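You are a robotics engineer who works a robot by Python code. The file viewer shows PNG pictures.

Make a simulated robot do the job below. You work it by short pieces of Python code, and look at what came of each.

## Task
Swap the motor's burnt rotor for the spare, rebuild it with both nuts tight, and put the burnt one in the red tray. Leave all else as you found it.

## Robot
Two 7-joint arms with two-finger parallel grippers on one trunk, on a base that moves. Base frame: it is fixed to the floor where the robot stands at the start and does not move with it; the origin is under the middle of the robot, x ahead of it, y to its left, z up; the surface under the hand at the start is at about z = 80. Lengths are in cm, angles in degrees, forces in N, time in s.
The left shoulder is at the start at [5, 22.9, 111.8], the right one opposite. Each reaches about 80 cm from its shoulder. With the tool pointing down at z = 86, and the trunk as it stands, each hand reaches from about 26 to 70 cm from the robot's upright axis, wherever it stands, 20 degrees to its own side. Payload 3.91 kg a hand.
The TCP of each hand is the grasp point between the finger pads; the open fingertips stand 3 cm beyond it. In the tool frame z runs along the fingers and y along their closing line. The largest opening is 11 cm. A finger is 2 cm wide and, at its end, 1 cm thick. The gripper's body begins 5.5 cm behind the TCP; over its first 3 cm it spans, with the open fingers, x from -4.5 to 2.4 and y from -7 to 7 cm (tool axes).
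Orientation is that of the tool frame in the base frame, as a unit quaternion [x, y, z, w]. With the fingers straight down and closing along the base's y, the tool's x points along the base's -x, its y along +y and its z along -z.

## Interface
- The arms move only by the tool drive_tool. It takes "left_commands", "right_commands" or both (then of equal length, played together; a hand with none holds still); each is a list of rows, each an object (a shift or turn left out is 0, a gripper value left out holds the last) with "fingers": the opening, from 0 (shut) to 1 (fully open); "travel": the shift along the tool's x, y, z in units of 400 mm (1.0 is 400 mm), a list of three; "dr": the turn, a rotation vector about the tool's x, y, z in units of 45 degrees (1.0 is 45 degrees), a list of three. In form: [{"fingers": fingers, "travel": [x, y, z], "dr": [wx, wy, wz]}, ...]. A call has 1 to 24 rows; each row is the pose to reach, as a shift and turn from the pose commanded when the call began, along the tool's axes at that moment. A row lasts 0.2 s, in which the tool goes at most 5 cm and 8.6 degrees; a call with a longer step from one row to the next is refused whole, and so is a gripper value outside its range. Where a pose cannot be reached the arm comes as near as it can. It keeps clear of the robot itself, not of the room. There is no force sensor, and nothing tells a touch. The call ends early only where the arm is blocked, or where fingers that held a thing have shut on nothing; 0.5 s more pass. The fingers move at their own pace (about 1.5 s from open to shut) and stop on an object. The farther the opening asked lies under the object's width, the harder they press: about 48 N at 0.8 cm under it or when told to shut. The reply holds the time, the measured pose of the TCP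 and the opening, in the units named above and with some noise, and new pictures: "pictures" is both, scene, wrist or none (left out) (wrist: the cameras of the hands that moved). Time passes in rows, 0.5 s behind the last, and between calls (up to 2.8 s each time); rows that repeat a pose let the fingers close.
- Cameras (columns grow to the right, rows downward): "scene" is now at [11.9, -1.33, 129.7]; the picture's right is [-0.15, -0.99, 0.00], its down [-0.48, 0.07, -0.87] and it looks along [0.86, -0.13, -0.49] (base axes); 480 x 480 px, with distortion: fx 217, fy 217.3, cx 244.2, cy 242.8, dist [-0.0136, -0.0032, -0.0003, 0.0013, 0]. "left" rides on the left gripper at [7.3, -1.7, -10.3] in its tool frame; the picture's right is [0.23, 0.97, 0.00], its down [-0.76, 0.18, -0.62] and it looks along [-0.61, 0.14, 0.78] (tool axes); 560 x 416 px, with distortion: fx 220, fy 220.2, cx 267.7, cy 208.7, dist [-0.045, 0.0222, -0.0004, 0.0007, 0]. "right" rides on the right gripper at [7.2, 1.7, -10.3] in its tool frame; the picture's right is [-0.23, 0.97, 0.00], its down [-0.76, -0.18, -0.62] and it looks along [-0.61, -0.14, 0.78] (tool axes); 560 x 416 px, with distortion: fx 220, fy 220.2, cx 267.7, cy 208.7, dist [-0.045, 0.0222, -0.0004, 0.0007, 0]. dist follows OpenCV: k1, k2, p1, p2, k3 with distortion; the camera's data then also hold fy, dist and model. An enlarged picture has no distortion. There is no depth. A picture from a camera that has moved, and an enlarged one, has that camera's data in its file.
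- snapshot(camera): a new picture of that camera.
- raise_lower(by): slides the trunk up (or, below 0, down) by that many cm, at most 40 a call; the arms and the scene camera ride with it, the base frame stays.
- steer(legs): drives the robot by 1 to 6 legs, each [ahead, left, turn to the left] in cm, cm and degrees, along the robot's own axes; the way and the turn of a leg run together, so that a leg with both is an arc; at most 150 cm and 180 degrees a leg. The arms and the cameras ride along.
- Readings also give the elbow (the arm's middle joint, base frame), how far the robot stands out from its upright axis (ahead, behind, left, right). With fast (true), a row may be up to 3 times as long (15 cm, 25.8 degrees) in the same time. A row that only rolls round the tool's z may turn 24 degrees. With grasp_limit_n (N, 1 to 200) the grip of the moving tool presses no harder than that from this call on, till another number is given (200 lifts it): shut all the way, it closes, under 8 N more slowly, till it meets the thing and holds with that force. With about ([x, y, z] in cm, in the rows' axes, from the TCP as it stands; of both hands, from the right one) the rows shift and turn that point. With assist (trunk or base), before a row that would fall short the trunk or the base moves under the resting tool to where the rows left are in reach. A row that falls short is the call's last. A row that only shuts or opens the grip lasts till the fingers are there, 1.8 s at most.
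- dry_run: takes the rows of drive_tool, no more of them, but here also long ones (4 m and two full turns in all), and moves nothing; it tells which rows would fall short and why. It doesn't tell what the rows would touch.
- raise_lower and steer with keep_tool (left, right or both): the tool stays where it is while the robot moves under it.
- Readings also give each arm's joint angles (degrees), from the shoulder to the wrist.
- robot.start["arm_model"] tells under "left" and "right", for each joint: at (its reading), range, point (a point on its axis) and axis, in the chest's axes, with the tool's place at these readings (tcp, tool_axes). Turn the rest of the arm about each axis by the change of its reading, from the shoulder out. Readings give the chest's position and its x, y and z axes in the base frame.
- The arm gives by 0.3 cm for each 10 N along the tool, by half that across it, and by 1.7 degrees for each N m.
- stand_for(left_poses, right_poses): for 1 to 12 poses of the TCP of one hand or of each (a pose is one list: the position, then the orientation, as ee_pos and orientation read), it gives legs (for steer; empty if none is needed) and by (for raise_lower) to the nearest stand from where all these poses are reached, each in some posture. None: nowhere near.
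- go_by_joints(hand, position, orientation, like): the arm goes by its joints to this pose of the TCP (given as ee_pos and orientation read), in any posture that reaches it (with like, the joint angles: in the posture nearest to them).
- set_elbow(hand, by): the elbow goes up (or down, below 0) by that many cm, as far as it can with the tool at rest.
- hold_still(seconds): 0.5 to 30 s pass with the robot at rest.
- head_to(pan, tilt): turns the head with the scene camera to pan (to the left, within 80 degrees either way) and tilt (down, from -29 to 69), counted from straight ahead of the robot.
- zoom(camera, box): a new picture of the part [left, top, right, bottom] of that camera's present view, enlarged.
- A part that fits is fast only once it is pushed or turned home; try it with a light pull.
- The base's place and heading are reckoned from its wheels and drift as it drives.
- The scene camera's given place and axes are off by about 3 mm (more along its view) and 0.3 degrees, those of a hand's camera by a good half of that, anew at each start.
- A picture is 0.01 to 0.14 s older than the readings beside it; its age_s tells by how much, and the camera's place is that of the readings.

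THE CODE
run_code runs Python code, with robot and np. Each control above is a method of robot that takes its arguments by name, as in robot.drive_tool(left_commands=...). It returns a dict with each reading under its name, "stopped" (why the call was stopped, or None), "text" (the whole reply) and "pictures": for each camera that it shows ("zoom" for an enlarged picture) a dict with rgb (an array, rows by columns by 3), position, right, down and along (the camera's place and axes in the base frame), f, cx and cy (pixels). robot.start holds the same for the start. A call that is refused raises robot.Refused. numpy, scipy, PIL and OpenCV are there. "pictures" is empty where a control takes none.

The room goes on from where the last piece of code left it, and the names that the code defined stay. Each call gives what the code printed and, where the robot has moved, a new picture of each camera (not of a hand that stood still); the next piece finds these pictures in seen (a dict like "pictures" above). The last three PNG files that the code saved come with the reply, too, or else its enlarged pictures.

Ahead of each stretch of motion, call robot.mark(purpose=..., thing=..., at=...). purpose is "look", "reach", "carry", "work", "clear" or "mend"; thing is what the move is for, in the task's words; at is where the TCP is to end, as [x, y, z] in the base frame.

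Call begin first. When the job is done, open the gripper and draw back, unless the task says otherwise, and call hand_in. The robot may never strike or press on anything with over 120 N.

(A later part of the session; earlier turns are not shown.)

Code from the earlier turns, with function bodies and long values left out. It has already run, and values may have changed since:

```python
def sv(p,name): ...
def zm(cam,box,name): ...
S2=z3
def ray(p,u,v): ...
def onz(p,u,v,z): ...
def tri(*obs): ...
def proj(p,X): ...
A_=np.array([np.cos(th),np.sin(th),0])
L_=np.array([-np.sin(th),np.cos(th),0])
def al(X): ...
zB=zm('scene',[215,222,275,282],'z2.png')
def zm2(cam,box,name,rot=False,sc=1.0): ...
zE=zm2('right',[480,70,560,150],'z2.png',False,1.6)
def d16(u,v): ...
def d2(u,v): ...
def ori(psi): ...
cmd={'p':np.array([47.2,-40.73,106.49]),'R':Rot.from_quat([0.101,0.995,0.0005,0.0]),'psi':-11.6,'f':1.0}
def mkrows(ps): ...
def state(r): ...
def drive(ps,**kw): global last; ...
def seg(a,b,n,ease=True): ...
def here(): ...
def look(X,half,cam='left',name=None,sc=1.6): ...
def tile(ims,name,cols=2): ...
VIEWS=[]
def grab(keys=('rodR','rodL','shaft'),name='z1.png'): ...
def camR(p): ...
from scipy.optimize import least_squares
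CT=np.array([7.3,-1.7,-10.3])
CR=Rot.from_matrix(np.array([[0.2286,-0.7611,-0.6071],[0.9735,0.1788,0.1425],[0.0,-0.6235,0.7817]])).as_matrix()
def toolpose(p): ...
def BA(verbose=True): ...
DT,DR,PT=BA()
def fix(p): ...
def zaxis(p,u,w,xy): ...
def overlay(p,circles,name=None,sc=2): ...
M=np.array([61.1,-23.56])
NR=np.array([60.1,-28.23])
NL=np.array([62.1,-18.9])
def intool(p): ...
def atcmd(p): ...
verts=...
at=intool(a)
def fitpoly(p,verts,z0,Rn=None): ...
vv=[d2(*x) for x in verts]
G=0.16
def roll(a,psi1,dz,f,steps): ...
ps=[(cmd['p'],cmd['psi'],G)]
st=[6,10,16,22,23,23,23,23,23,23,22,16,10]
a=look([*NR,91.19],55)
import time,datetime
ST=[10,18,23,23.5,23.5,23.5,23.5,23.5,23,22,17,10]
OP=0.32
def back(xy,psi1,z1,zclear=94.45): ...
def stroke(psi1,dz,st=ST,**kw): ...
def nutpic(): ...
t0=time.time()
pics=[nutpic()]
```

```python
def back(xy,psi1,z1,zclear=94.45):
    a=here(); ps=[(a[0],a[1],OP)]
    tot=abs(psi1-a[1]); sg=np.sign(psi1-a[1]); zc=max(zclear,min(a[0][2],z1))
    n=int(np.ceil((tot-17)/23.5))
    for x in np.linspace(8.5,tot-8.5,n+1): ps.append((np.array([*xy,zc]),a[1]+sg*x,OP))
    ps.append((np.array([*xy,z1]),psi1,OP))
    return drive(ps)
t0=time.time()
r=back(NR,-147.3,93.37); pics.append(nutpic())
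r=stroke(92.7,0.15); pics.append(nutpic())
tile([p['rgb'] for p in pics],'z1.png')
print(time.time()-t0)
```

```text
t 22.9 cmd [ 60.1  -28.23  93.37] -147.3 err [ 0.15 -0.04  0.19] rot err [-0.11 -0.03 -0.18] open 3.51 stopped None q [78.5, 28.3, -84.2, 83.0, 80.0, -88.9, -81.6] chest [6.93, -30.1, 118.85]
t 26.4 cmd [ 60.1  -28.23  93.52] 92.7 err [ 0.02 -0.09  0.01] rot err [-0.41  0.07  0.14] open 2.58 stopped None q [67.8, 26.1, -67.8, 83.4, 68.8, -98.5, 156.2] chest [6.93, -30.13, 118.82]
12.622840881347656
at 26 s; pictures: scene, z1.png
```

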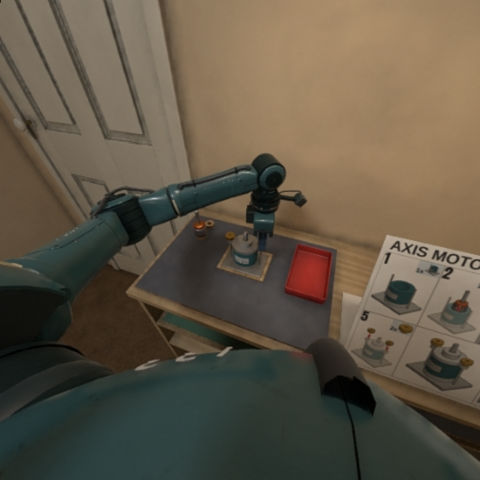

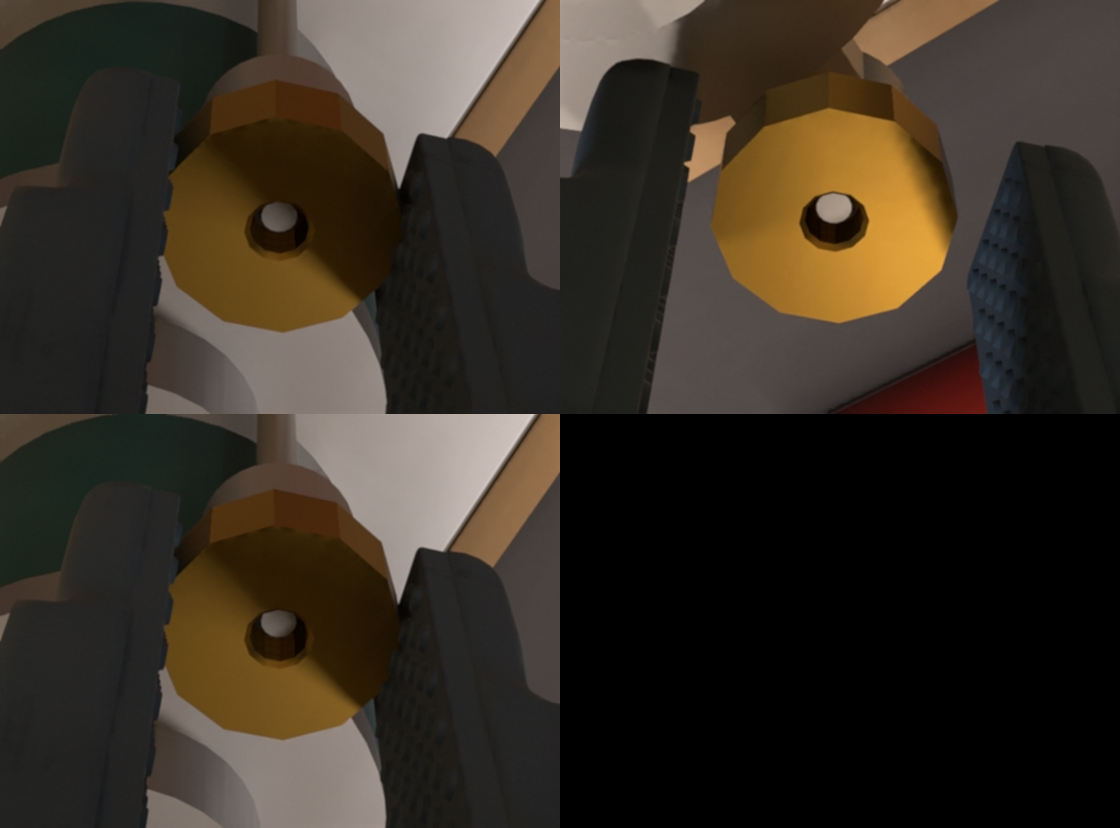

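```python
from scipy.ndimage import gaussian_filter1d as gf
def edge(prof,lo,hi,sign):
    g=sign*gf(prof,1.0,order=1); i=lo+int(np.argmax(g[lo:hi])); a,b,c=g[i-1:i+2]
    return i+0.5*(a-c)/(a-2*b+c)
def gauge(p):
    im=p['rgb'].astype(float)
    br=(im[...,0]-im[...,2])/(im[...,0]+im[...,2]+10)
    m=br[290:360,200:360]>0.35
    ys,xs=np.nonzero(m); u=int(round(xs[ys>=ys.max()-2].mean()))+200
    far=edge(br[:,u-3:u+4].mean(1),295,360,-1)
    near=edge(br[:,u-11:u-4].mean(1),50,110,+1)
    disc=edge(im[:,u-8:u-1,2].mean(1),int(far-135),int(far-85),-1)
    return u,round(near,1),round(far,1),round(far-disc,1)
for p in pics: print(gauge(p))
zn=93.43
for i in range(2):
    r=back(NR,-147.3,zn); pics.append(nutpic()); print(gauge(pics[-1]))
    r=stroke(92.7,0.18); pics.append(nutpic()); print(gauge(pics[-1]))
    zn+=0.066
    if gauge(pics[-1])[3]-gauge(pics[-3])[3]>5: break
tile([p['rgb'] for p in pics[-4:]],'z1.png')
```

```text
(281, np.float64(80.2), np.float64(331.1), np.float64(99.9))
(277, np.float64(70.9), np.float64(322.9), np.float64(100.3))
(281, np.float64(75.5), np.float64(324.7), np.float64(102.3))
t 29.7 cmd [ 60.1  -28.23  93.43] -147.3 err [ 0.24  0.02 -0.04] rot err [ 0.05  0.25 -0.4 ] open 3.51 stopped None q [78.8, 28.3, -84.6, 82.8, 80.4, -88.9, -81.9] chest [6.93, -30.1, 118.88]
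(286, np.float64(77.5), np.float64(329.9), np.float64(103.4))
t 32.9 cmd [ 60.1  -28.23  93.61] 92.7 err [ 0.1  -0.13 -0.1 ] rot err [-0.16 -0.17  0.05] open 2.56 stopped None q [68.2, 26.0, -68.4, 83.4, 69.0, -98.6, 156.3] chest [6.98, -30.26, 118.7]
(281, np.float64(77.4), np.float64(326.9), np.float64(105.5))
t 36.1 cmd [ 60.1  -28.23  93.5 ] -147.3 err [ 0.34 -0.09 -0.02] rot err [ 0.    0.   -0.29] open 3.5 stopped None q [78.4, 28.2, -84.1, 82.7, 79.9, -89.1, -81.9] chest [7.01, -30.11, 118.8]
(274, np.float64(80.8), np.float64(331.6), np.float64(106.8))
t 39.5 cmd [ 60.1  -28.23  93.68] 92.7 err [ 0.06 -0.21  0.06] rot err [-0.25  0.08 -0.02] open 2.6 stopped None q [67.2, 25.6, -66.7, 83.1, 68.0, -99.5, 155.7] chest [6.97, -30.02, 118.73]
(281, np.float64(81.4), np.float64(331.1), np.float64(108.3))
at 40 s; pictures: scene, z1.png
```

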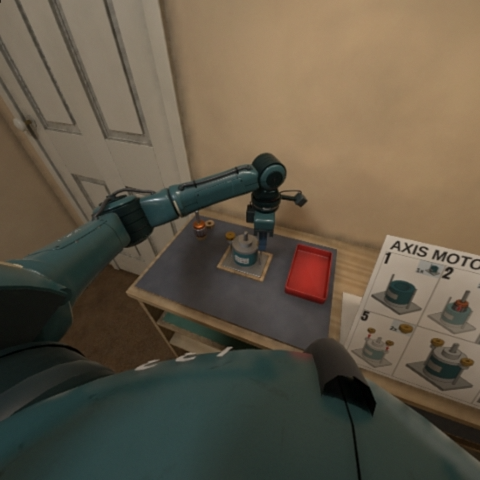

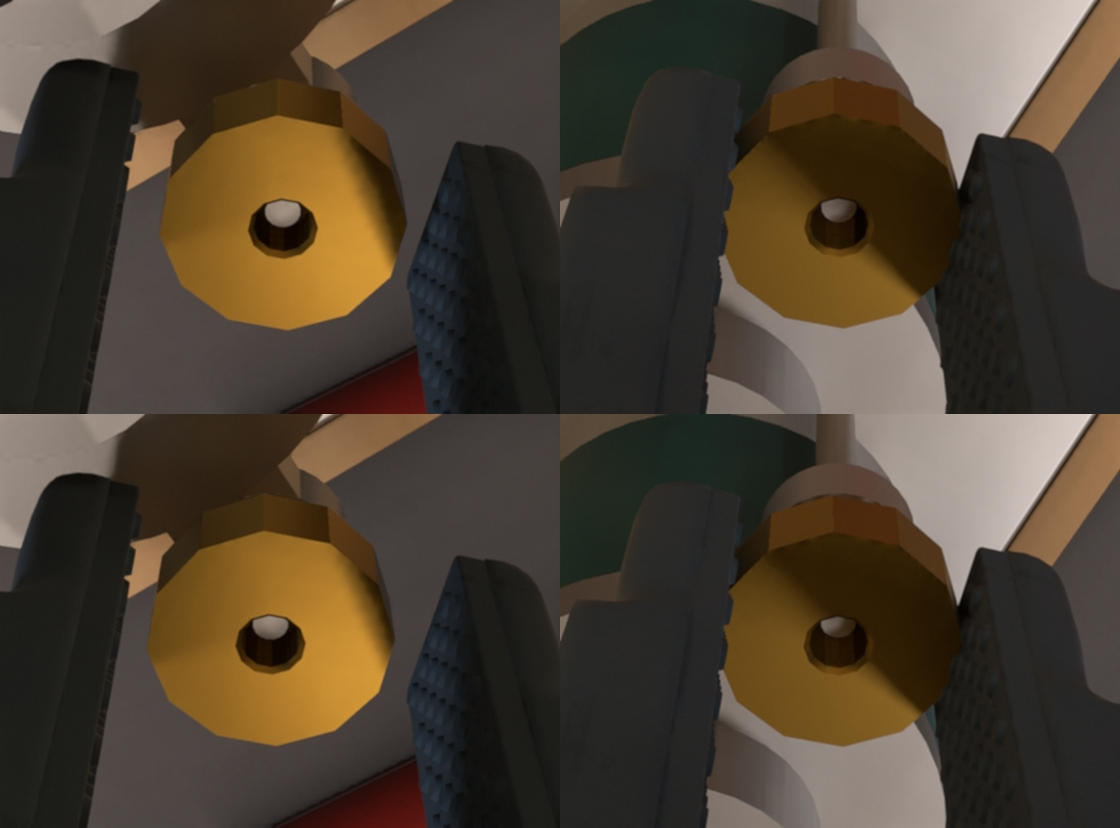

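```python
nst=4
for i in range(3):
    r=back(NR,-147.3,zn); pics.append(nutpic()); print(gauge(pics[-1]))
    r=stroke(92.7,0.22); pics.append(nutpic()); print(gauge(pics[-1])); nst+=1
    zn+=0.066
    if gauge(pics[-1])[3]-gauge(pics[-3])[3]>5: break
print(nst,zn)
tile([p['rgb'] for p in pics[-4:]],'z1.png')
```

```text
t 42.7 cmd [ 60.1  -28.23  93.56] -147.3 err [ 0.02 -0.05 -0.11] rot err [-0.06  0.22 -0.07] open 3.51 stopped None q [77.8, 28.2, -83.1, 83.0, 79.4, -89.8, -81.6] chest [6.91, -30.08, 118.8]
(284, np.float64(73.9), np.float64(328.1), np.float64(114.0))
t 46.0 cmd [ 60.1  -28.23  93.78] 92.7 err [ 0.14 -0.18 -0.14] rot err [-0.08  0.08  0.22] open 2.58 stopped None q [67.1, 25.8, -66.7, 83.4, 67.9, -99.5, 156.0] chest [6.93, -30.11, 118.81]
(282, np.float64(75.2), np.float64(326.2), np.float64(112.0))
t 49.3 cmd [ 60.1  -28.23  93.63] -147.3 err [-0.04  0.05 -0.26] rot err [ 0.16  0.28 -0.29] open 3.51 stopped None q [77.4, 28.1, -82.7, 83.1, 79.0, -90.2, -81.7] chest [6.9, -30.08, 118.81]
(289, np.float64(76.1), np.float64(333.0), np.float64(119.3))
t 52.6 cmd [ 60.1  -28.23  93.85] 92.7 err [ 0.22 -0.15 -0.46] rot err [-0.08  0.08 -0.02] open 2.59 stopped None q [67.1, 25.7, -66.7, 83.3, 67.9, -99.5, 155.8] chest [6.96, -30.1, 118.78]
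(283, np.float64(83.7), np.float64(336.5), np.float64(115.4))
t 55.9 cmd [ 60.1  -28.23  93.69] -147.3 err [ 0.06 -0.01  0.02] rot err [-0.14  0.08 -0.18] open 3.5 stopped None q [77.6, 28.5, -82.6, 83.5, 79.1, -90.1, -81.5] chest [6.89, -30.08, 118.77]
(291, np.float64(70.7), np.float64(323.7), np.float64(122.0))
t 59.2 cmd [ 60.1  -28.23  93.91] 92.7 err [ 0.08 -0.05  0.02] rot err [ 0.   -0.16 -0.11] open 2.61 stopped None q [66.7, 25.5, -65.5, 83.6, 67.3, -100.6, 155.6] chest [6.91, -30.08, 118.79]
(284, np.float64(65.7), np.float64(317.7), np.float64(125.4))
7 93.76000000000002
at 59 s; pictures: scene, left, z1.png
```

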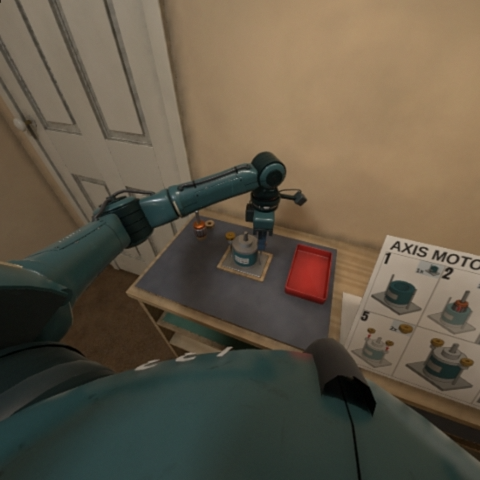

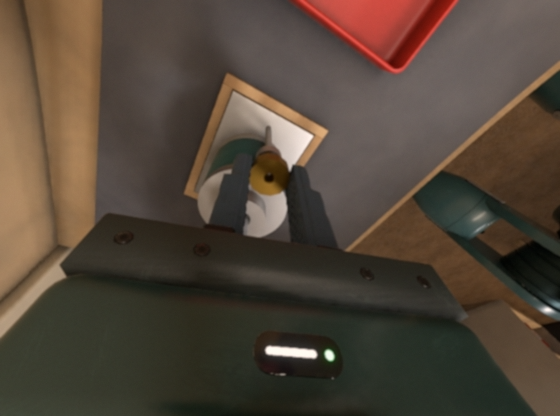

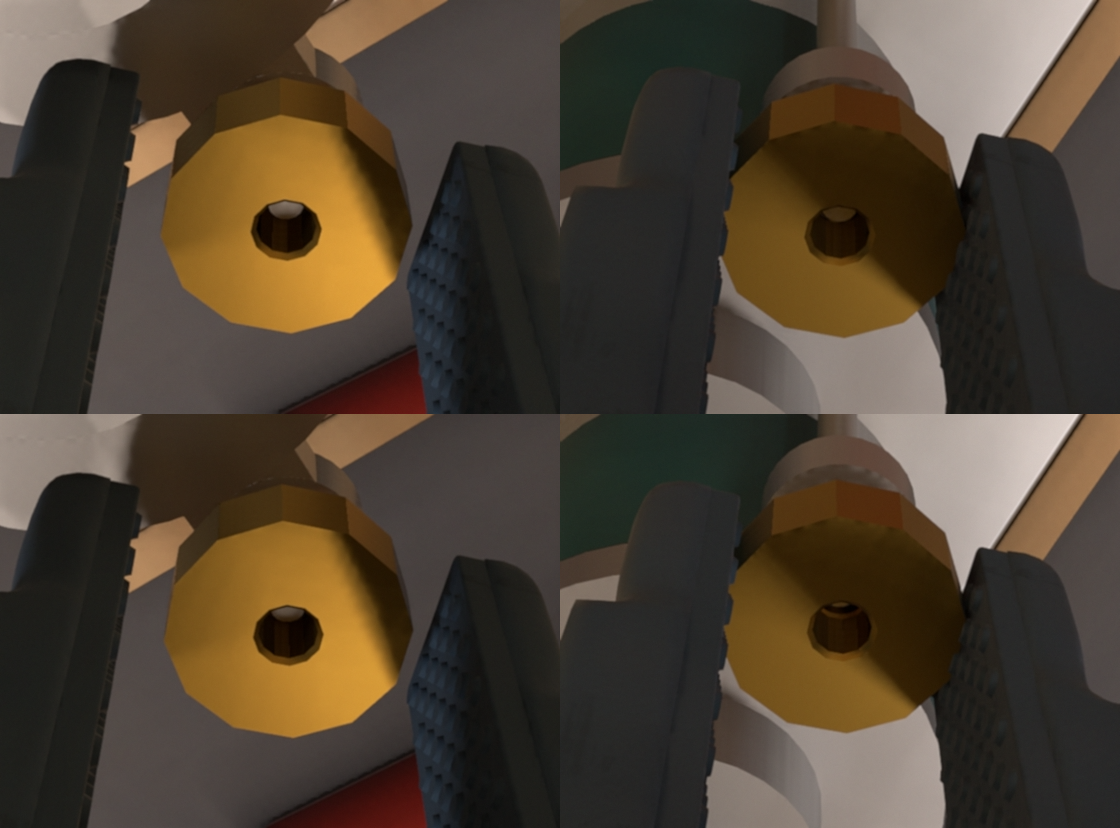

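```python
def vh(p,top,bot,ztop):
    T=onz(p,*top,ztop); return zaxis(p,*bot,T)[2]
print(vh(zB,d2(28,722),d2(33,741),81.77),vh(zE,d16(724,121),d16(703,117),81.77),vh(zE,d16(490,610),d16(472,602),81.77),vh(S2,(451,306),(449,315),81.77))
robot.mark(purpose="carry", thing="right nut", at=[47.8,-29.8,84.7])
r=drive(seg(here(),([*NR,95.6],92.7,G),3))
a=nutpic()
_=overlay(intool(a),[(0,0,2.11,1.39),(0,0,2.11,.38)],'z1.png')
SC=look([58,-25,86],40,'scene','z2.png',2)
```

```text
81.17303850825047 81.29458939079305 81.23930623835197 81.19618964999061
t 60.2 cmd [ 60.1  -28.23  95.6 ] 92.7 err [ 0.09  0.06 -0.13] rot err [ 0.   -0.16 -0.11] open 2.61 stopped None q [68.0, 25.5, -64.5, 83.9, 68.2, -102.4, 155.8] chest [6.9, -30.08, 118.79]
at 60 s; pictures: scene, left, z1.png, z2.png
```

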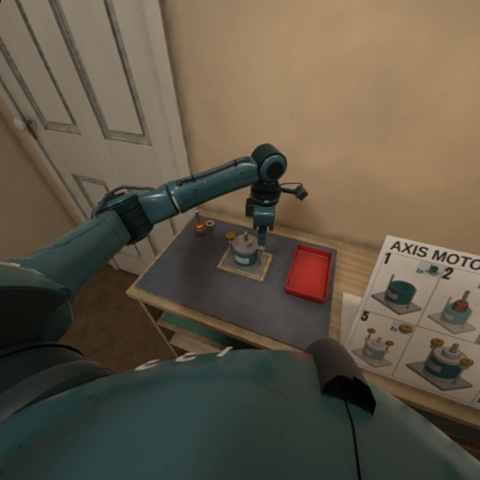

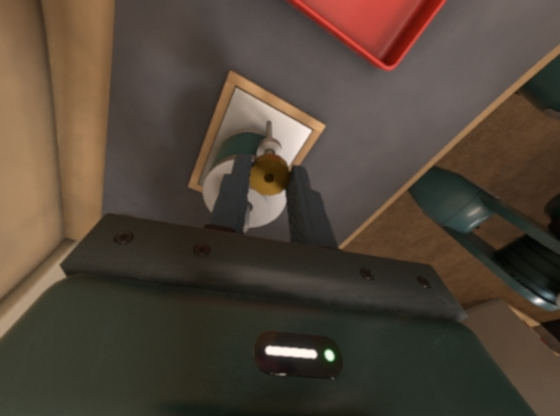

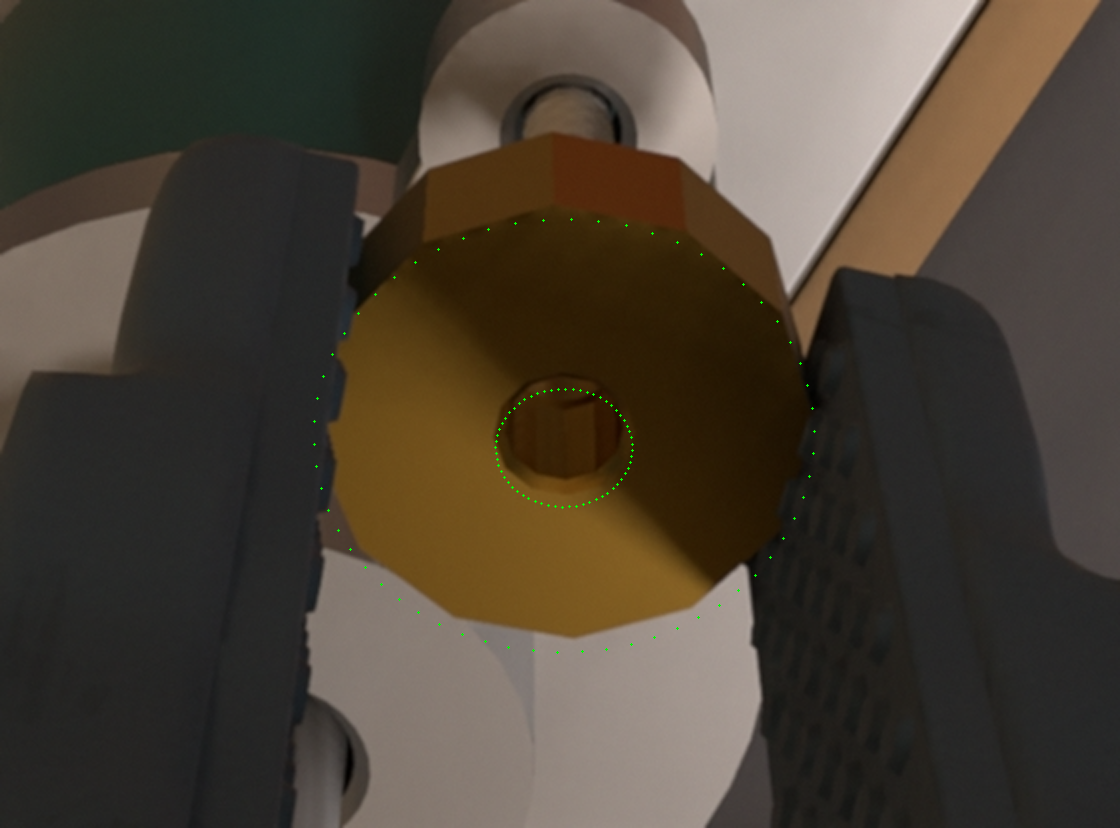

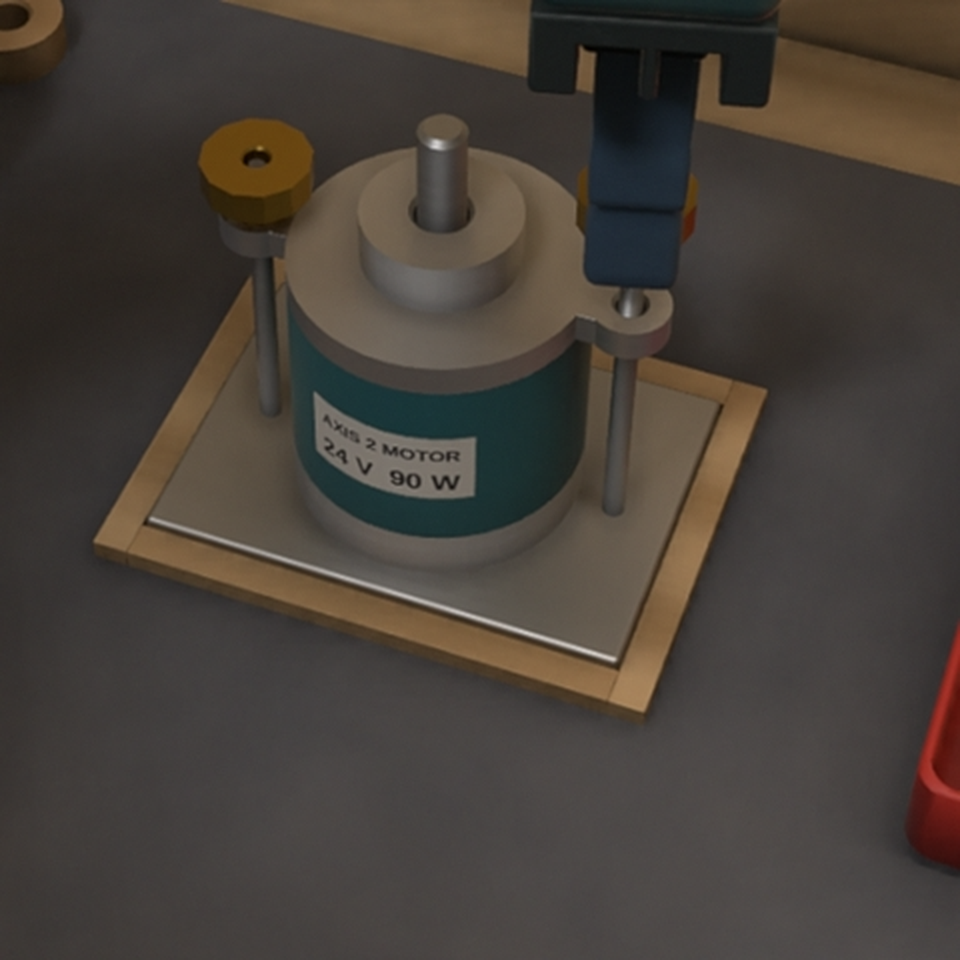

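```python
from math import comb
def bez(ctrl,psi1,f,n,hold_rot=0,start=None):
    a=start or here(); C=np.array([a[0]]+[np.array(c,float) for c in ctrl]); m=len(C)-1
    t=np.linspace(0,1,400); B=sum(comb(m,i)*np.outer(t**i*(1-t)**(m-i),C[i]) for i in range(m+1))
    L=np.r_[0,np.cumsum(np.linalg.norm(np.diff(B,axis=0),axis=1))]; out=[]
    for i in range(1,n+1):
        s=i/n; e=0.2*s+0.8*(0.5-0.5*np.cos(np.pi*s))
        p=np.array([np.interp(e*L[-1],L,B[:,k]) for k in range(3)])
        out.append((p,a[1]+(psi1-a[1])*min(1,i/(n-hold_rot)),f))
    return out
def tb(a,l): return (a*A_+l*L_)[:2]
PR=tb(53,-19); PL=tb(53,-12); print(PR,PL)
ps=bez([[52,-29.3,97],[*PR,94],[*PR,85.7]],-27.3,G,15)
r=drive(ps,pictures='wrist')
SC=look([*PR,83],30,'scene','z2.png',2)
a=look([*PR,83],70,'left','z1.png')
```

```text
[ 47.79 -29.77] [ 49.27 -22.93]
t 63.7 cmd [ 47.79 -29.77  85.7 ] -27.3 err [0.13 0.23 0.01] rot err [ 0.05  0.22 -0.13] open 2.61 stopped None q [63.2, 30.5, -83.9, 104.9, 66.1, -88.5, 57.7] chest [6.98, -30.14, 118.72]
at 64 s; pictures: scene, left, z2.png, z1.png
```

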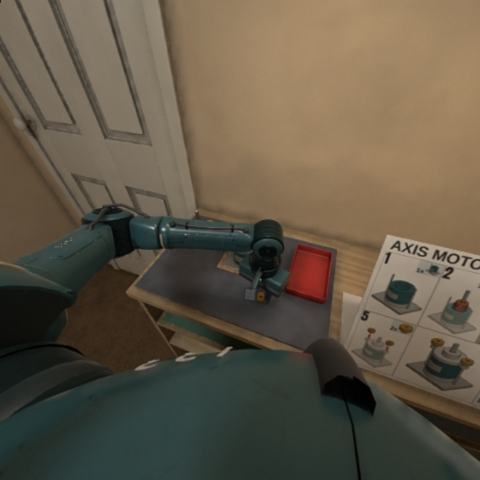

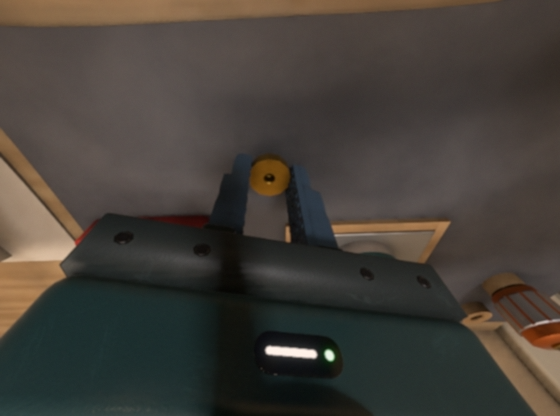

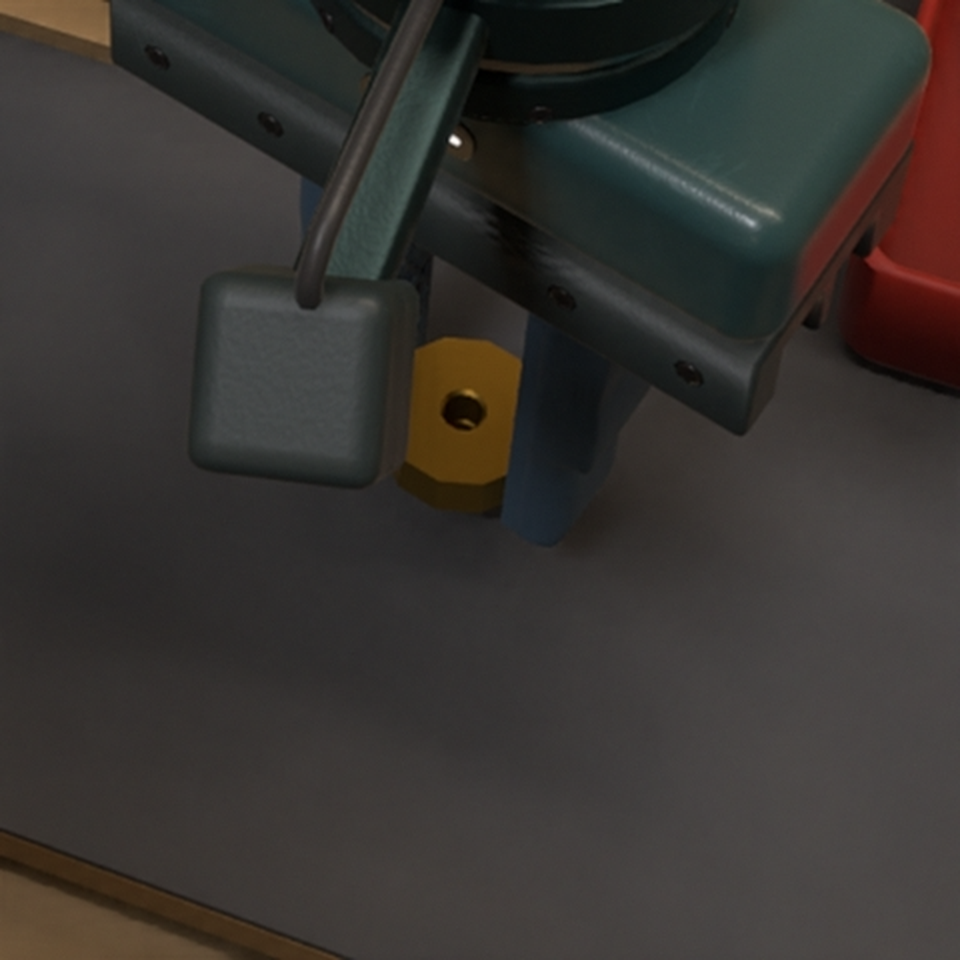

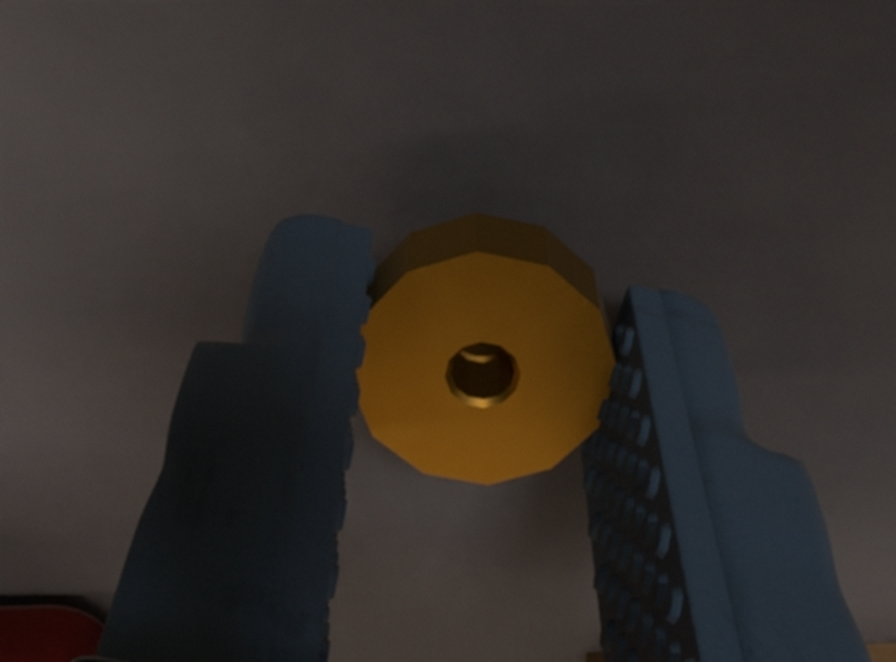

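```python
ps=seg(here(),([*PR,84.82],-27.3,G),2,False); ps+=[ps[-1],(ps[-1][0],-27.3,0.36)]
r=drive(ps)
PRpic=nutpic()
_=overlay(intool(PRpic),[(0,0,2.11,1.39),(0,0,2.11,.38)],'z1.png')
b=fix(VIEWS[2]['rodL']); c=onz(b,862.5-560,222.5,91.19)
for uv in [(752,181),(771,138),(821,124),(759,229),(794,275),(845,305),(900,312),(945,300),(968,266),(965,218)]:
    d=onz(b,uv[0]-560,uv[1],91.19)-c; print(round(np.linalg.norm(d),3),round(np.degrees(np.arctan2(d[1],d[0]))%30,1))
SPa=look([70,-7,86],60,'left','z2.png')
```

```text
t 64.8 cmd [ 47.79 -29.77  84.82] -27.3 err [ 0.04  0.05 -0.04] rot err [0.03 0.11 0.01] open 3.92 stopped None q [63.0, 30.4, -85.5, 104.2, 65.3, -86.7, 57.9] chest [6.87, -30.19, 118.86]
1.39 19.7
1.429 18.1
1.394 17.9
1.438 19.4
1.467 18.8
1.459 17.5
1.404 17.7
1.421 17.4
1.4 17.2
1.404 18.3
at 65 s; pictures: scene, left, z1.png, z2.png
```

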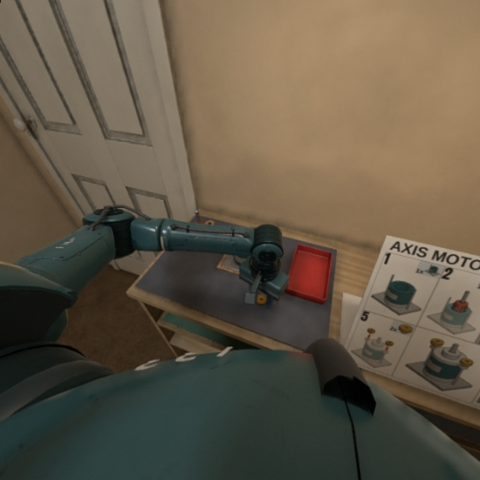

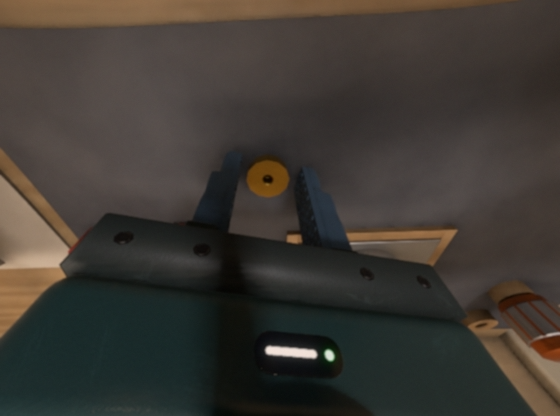

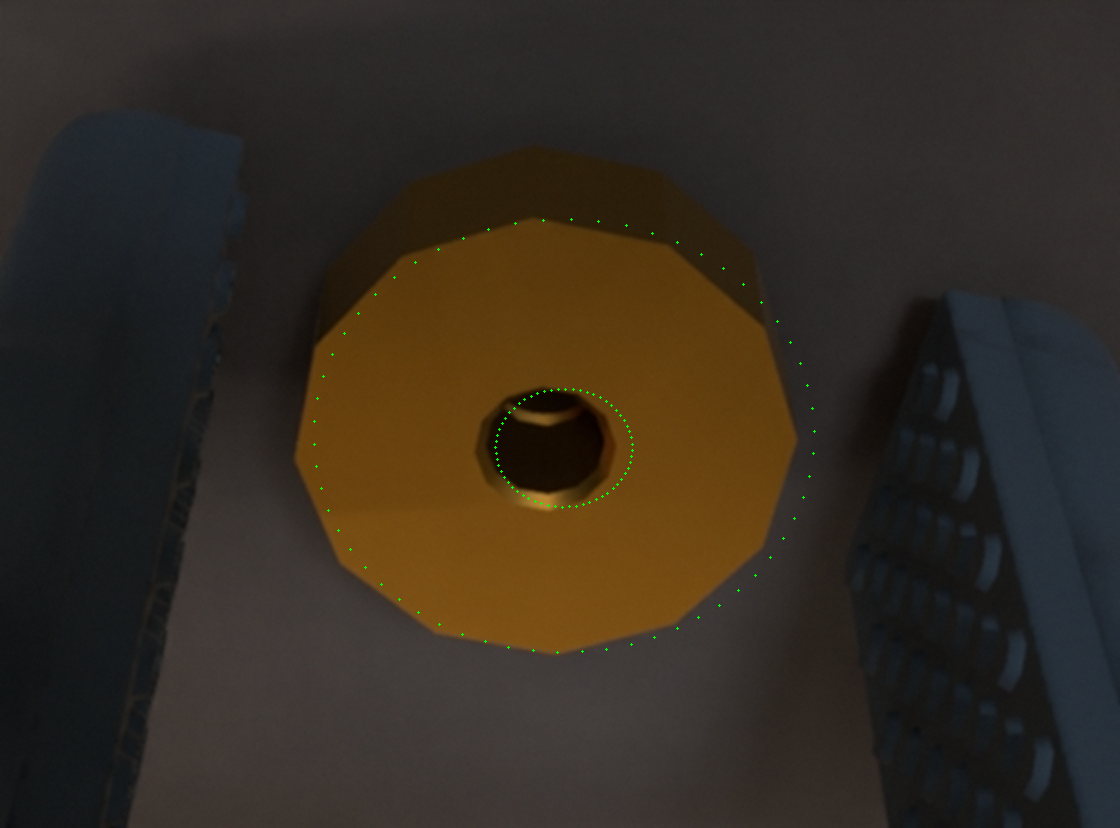

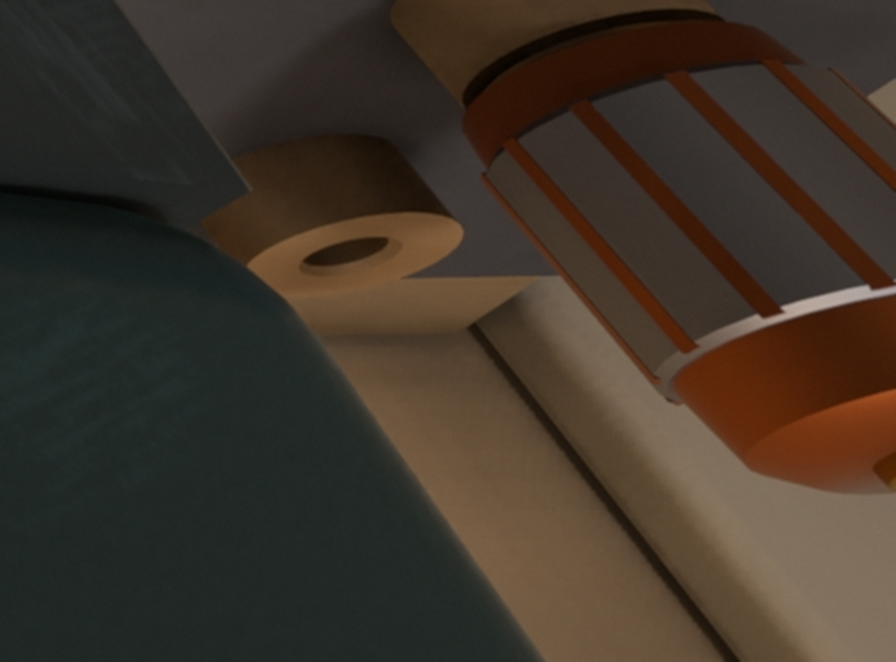

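```python
SPARE=np.array([69.8,-6.8])
OB={'body':(*M,3.85,89.7),'boss':(*M,2.0,91.1),'shaft':(*M,.6,93.75),'rodR':(*NR,1.0,91.0),'nutL':(*NL,1.4,91.2),'spare':(*SPARE,.8,93.8),'spareb':(*SPARE,2.5,88.5),'PR':(*PR,1.4,82.7)}
def hull(op):
    pts=[]
    for s in (1,-1):
        for x in (-1,0,1):
            for z in np.arange(-5.5,3.01,.5):
                for t in (0,1.1 if z>1.1 else 1.6): pts.append((x,s*(op/2+t),z))
    for x in np.arange(-4.5,2.5,.69):
        for y in np.arange(-7,7.1,.7): pts.append((x,y,-5.5))
    return np.array(pts)
def clear(ps,held=None):
    prev=here(); out={}
    for q in ps:
        for s in (0.25,.5,.75,1):
            p=prev[0]*(1-s)+np.array(q[0])*s; psi=prev[1]*(1-s)+q[1]*s
            H=hull(max(q[2]*11,held or 0)); W=ori(psi).apply(H)+p
            for k,(x,y,rad,zt) in OB.items():
                dr=np.hypot(W[:,0]-x,W[:,1]-y)-rad; dz=W[:,2]-zt
                d=np.where((dr<0)&(dz<0),np.maximum(dr,dz),np.hypot(np.maximum(dr,0),np.maximum(dz,0))).min()
                out[k]=min(out.get(k,99),round(float(d),2))
        prev=(np.array(q[0],float),q[1],q[2])
    print(out); return min(out.values())
up=[(np.array([*PR,85.4]),-27.3,.36),(np.array([*PR,87]),-33,.36)]
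ps=up+bez([[*PR,98],[58,-18,101],[*NL,98],[*NL,94.8]],-147.0,OP,14,start=up[-1])
if clear(ps)>0.3:
    robot.mark(purpose="reach", thing="left nut", at=[62.1,-18.9,93.3])
    r=drive(ps,pictures='wrist')
    v=grab(('rodR','rodL','shaft'))
```

```text
{'body': 2.1, 'boss': 0.82, 'shaft': 1.6, 'rodR': 3.99, 'nutL': 0.7, 'spare': 11.52, 'spareb': 10.47, 'PR': 0.58}
t 68.4 cmd [ 62.1 -18.9  94.8] -147.0 err [0.07 0.03 0.06] rot err [-0.14  0.08 -0.23] open 3.52 stopped None q [78.5, 41.4, -82.0, 86.9, 81.4, -89.8, -90.8] chest [6.87, -30.19, 118.82]
3 ['rodR', 'rodL', 'shaft']
at 68 s; pictures: scene, left, z1.png
```

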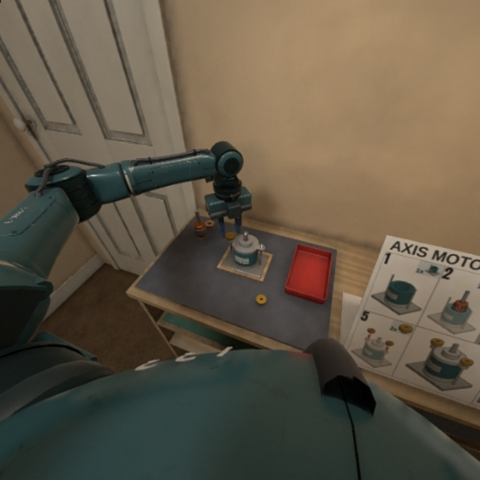

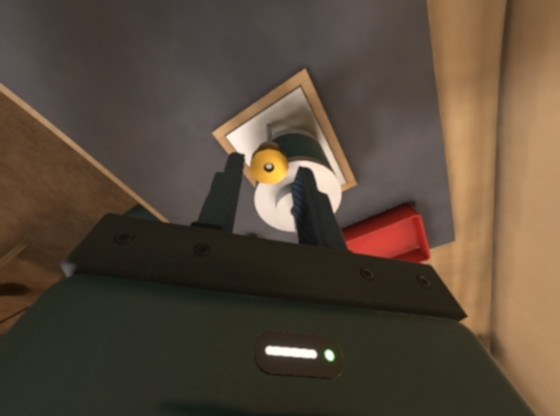

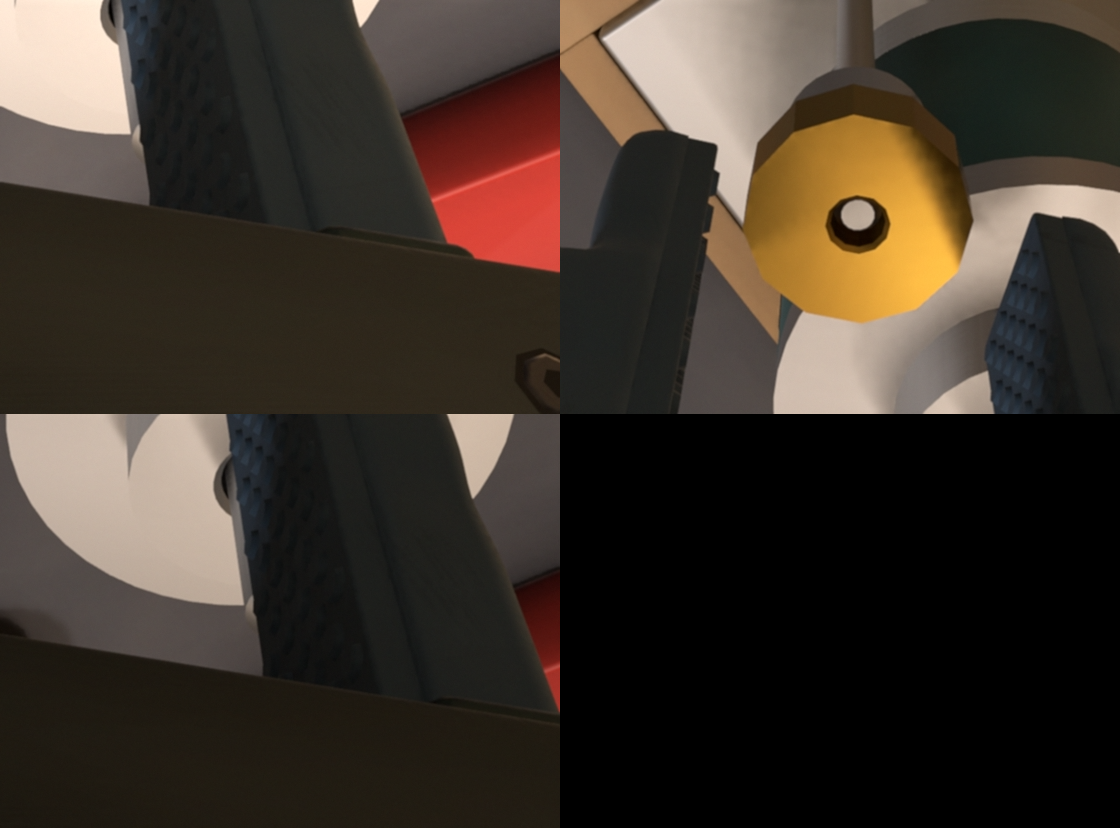

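```python
p=VIEWS[3]['rodL']
e=onz(intool(p),858-560,224,94.8-91.19); print(e,onz(fix(p),858-560,224,91.19),onz(atcmd(p),858-560,224,91.19))
if np.hypot(*e[:2])<0.15:
    r=drive(seg(here(),([*NL,93.3],-147.0,OP),2,False))
    pics=[nutpic()]; print(gauge(pics[-1]))
    robot.mark(purpose="work", thing="left nut", at=[62.1,-18.9,93.9])
    r=stroke(93.0,0.1,st=[6,10,16,22,23,23,23,23,23,23,22,16,10]); pics.append(nutpic()); print(gauge(pics[-1]))
    tile([p['rgb'] for p in pics[-4:]],'z1.png')
    SC=look([61,-23,88],40,'scene','z2.png',2)
```

```text
[ 0.08 -0.03  3.61] [ 62.22 -18.91  91.19] [ 62.15 -18.83  91.19]
t 69.3 cmd [ 62.1 -18.9  93.3] -147.0 err [ 0.21 -0.05  0.01] rot err [-0.11 -0.03 -0.12] open 3.52 stopped None q [78.0, 41.0, -83.9, 86.0, 81.1, -87.5, -90.8] chest [6.88, -30.21, 118.84]
(267, np.float64(65.8), np.float64(317.8), np.float64(97.1))
t 72.8 cmd [ 62.1 -18.9  93.4] 93.0 err [-0.01  0.05  0.  ] rot err [-0.16 -0.    0.16] open 2.61 stopped None q [69.2, 39.9, -70.4, 86.4, 73.9, -94.5, 148.0] chest [6.92, -30.17, 118.8]
(282, np.float64(70.7), np.float64(323.3), np.float64(100.9))
at 73 s; pictures: scene, left, z1.png, z2.png
```

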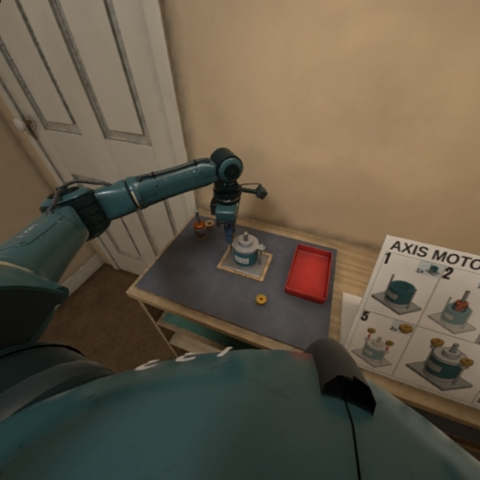

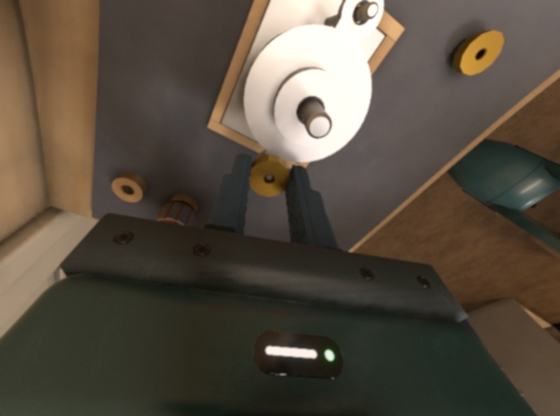

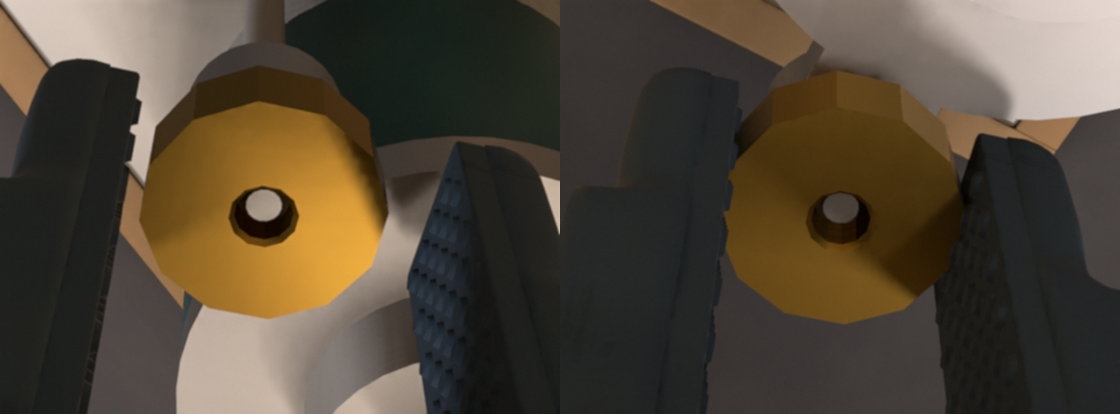

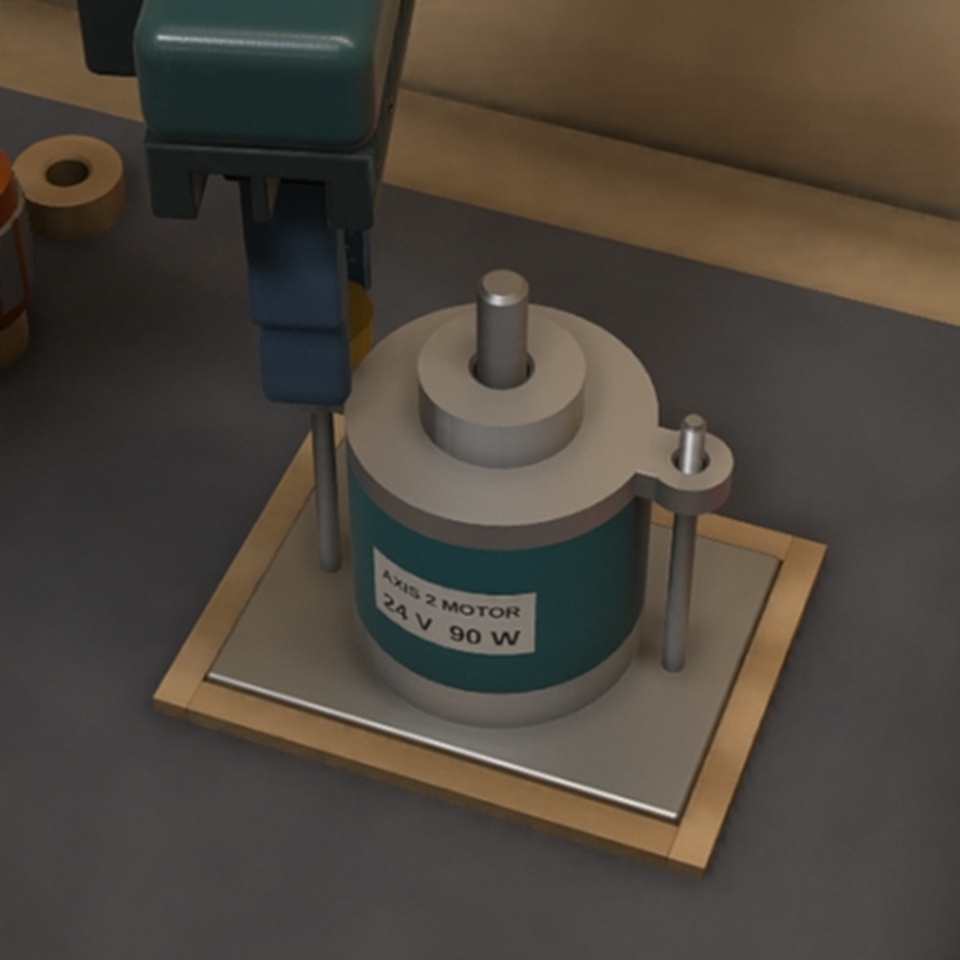

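```python
v=grab(('rodR','shaft'),'z2.png')
NL=np.array([62.13,-18.81])
zn=93.35; nst=1
for i in range(6):
    r=back(NL,-147.0,zn); pics.append(nutpic()); g0=gauge(pics[-1]); print(g0)
    if r['stopped'] or abs(g0[0]-282)>22 or abs(g0[2]-328)>20: print('check'); break
    r=stroke(93.0,0.12 if i<4 else 0.24); pics.append(nutpic()); print(gauge(pics[-1])); nst+=1
    zn+=0.066
    if r['stopped'] or gauge(pics[-1])[3]-gauge(pics[-3])[3]>6: break
print(nst,zn)
tile([p['rgb'] for p in pics[-4:]],'z1.png')
```

```text
4 ['rodR', 'shaft']
t 76.1 cmd [ 62.13 -18.81  93.35] -147.0 err [0.02 0.13 0.06] rot err [-0.07  0.22 -0.12] open 3.51 stopped None q [77.7, 41.3, -83.4, 86.0, 81.2, -87.9, -91.1] chest [6.92, -30.18, 118.85]
(288, np.float64(81.2), np.float64(331.0), np.float64(99.4))
t 79.3 cmd [ 62.13 -18.81  93.47] 93.0 err [ 0.13 -0.14 -0.01] rot err [0.24 0.09 0.08] open 2.61 stopped None q [68.8, 39.5, -69.7, 86.3, 73.3, -95.2, 147.9] chest [6.94, -30.2, 118.81]
(282, np.float64(76.2), np.float64(328.3), np.float64(103.4))
t 82.5 cmd [ 62.13 -18.81  93.42] -147.0 err [0.04 0.03 0.04] rot err [-0.03  0.11 -0.12] open 3.52 stopped None q [76.7, 41.2, -81.6, 86.2, 80.2, -88.9, -91.1] chest [6.92, -30.17, 118.85]
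(288, np.float64(74.8), np.float64(324.6), np.float64(102.3))
t 85.9 cmd [ 62.13 -18.81  93.54] 93.0 err [ 0.14 -0.11 -0.06] rot err [-0.    0.16 -0.  ] open 2.61 stopped None q [69.0, 39.6, -69.8, 86.2, 73.7, -95.2, 147.6] chest [6.9, -30.19, 118.79]
(283, np.float64(71.0), np.float64(323.7), np.float64(106.6))
t 89.2 cmd [ 62.13 -18.81  93.48] -147.0 err [0.07 0.02 0.05] rot err [ 0.04  0.25 -0.48] open 3.53 stopped None q [76.6, 41.1, -81.3, 86.0, 80.2, -89.3, -91.5] chest [6.92, -30.17, 118.83]
(288, np.float64(74.7), np.float64(325.2), np.float64(105.2))
t 92.7 cmd [ 62.13 -18.81  93.6 ] 93.0 err [ 0.04 -0.06 -0.03] rot err [-0.49  0.15  0.08] open 2.6 stopped None q [68.5, 39.6, -68.9, 86.2, 73.4, -95.4, 147.5] chest [6.91, -30.2, 118.84]
(282, np.float64(71.0), np.float64(324.1), np.float64(109.3))
t 95.9 cmd [ 62.13 -18.81  93.55] -147.0 err [0.05 0.   0.02] rot err [-0.14  0.08 -0.12] open 3.5 stopped None q [76.8, 41.3, -81.6, 86.2, 80.4, -88.9, -91.1] chest [6.93, -30.17, 118.85]
(289, np.float64(72.1), np.float64(326.6), np.float64(109.0))
t 99.1 cmd [ 62.13 -18.81  93.67] 93.0 err [ 0.02 -0.06  0.06] rot err [-0.17  0.16 -0.16] open 2.64 stopped None q [67.4, 39.2, -67.2, 86.3, 72.3, -96.5, 147.1] chest [6.9, -30.2, 118.84]
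(283, np.float64(70.1), np.float64(322.3), np.float64(112.4))
t 102.4 cmd [ 62.13 -18.81  93.61] -147.0 err [0.16 0.17 0.07] rot err [ 0.08  0.14 -0.01] open 3.5 stopped None q [76.3, 41.0, -80.7, 85.9, 79.8, -89.7, -91.2] chest [6.92, -30.17, 118.83]
(284, np.float64(75.4), np.float64(331.4), np.float64(116.0))
t 105.6 cmd [ 62.13 -18.81  93.85] 93.0 err [ 0.1  -0.14 -0.27] rot err [-0.25  0.07 -0.08] open 2.64 stopped None q [67.6, 39.4, -67.6, 86.5, 72.4, -96.1, 147.3] chest [6.94, -30.2, 118.77]
(281, np.float64(79.0), np.float64(331.9), np.float64(115.4))
t 109.1 cmd [ 62.13 -18.81  93.68] -147.0 err [0.01 0.04 0.05] rot err [-0.36  0.01 -0.23] open 3.47 stopped None q [76.9, 41.4, -81.2, 86.5, 80.4, -89.3, -91.1] chest [6.9, -30.2, 118.7]
(287, np.float64(59.0), np.float64(317.6), np.float64(121.0))
t 112.4 cmd [ 62.13 -18.81  93.92] 93.0 err [0.08 0.07 0.12] rot err [-0.25  0.07  0.08] open 2.6 stopped None q [67.2, 39.4, -66.3, 86.6, 72.2, -97.2, 147.2] chest [6.9, -30.2, 118.73]
(284, np.float64(66.8), np.float64(319.3), np.float64(131.9))
7 93.74600000000001
at 112 s; pictures: scene, left, z2.png, z1.png
```

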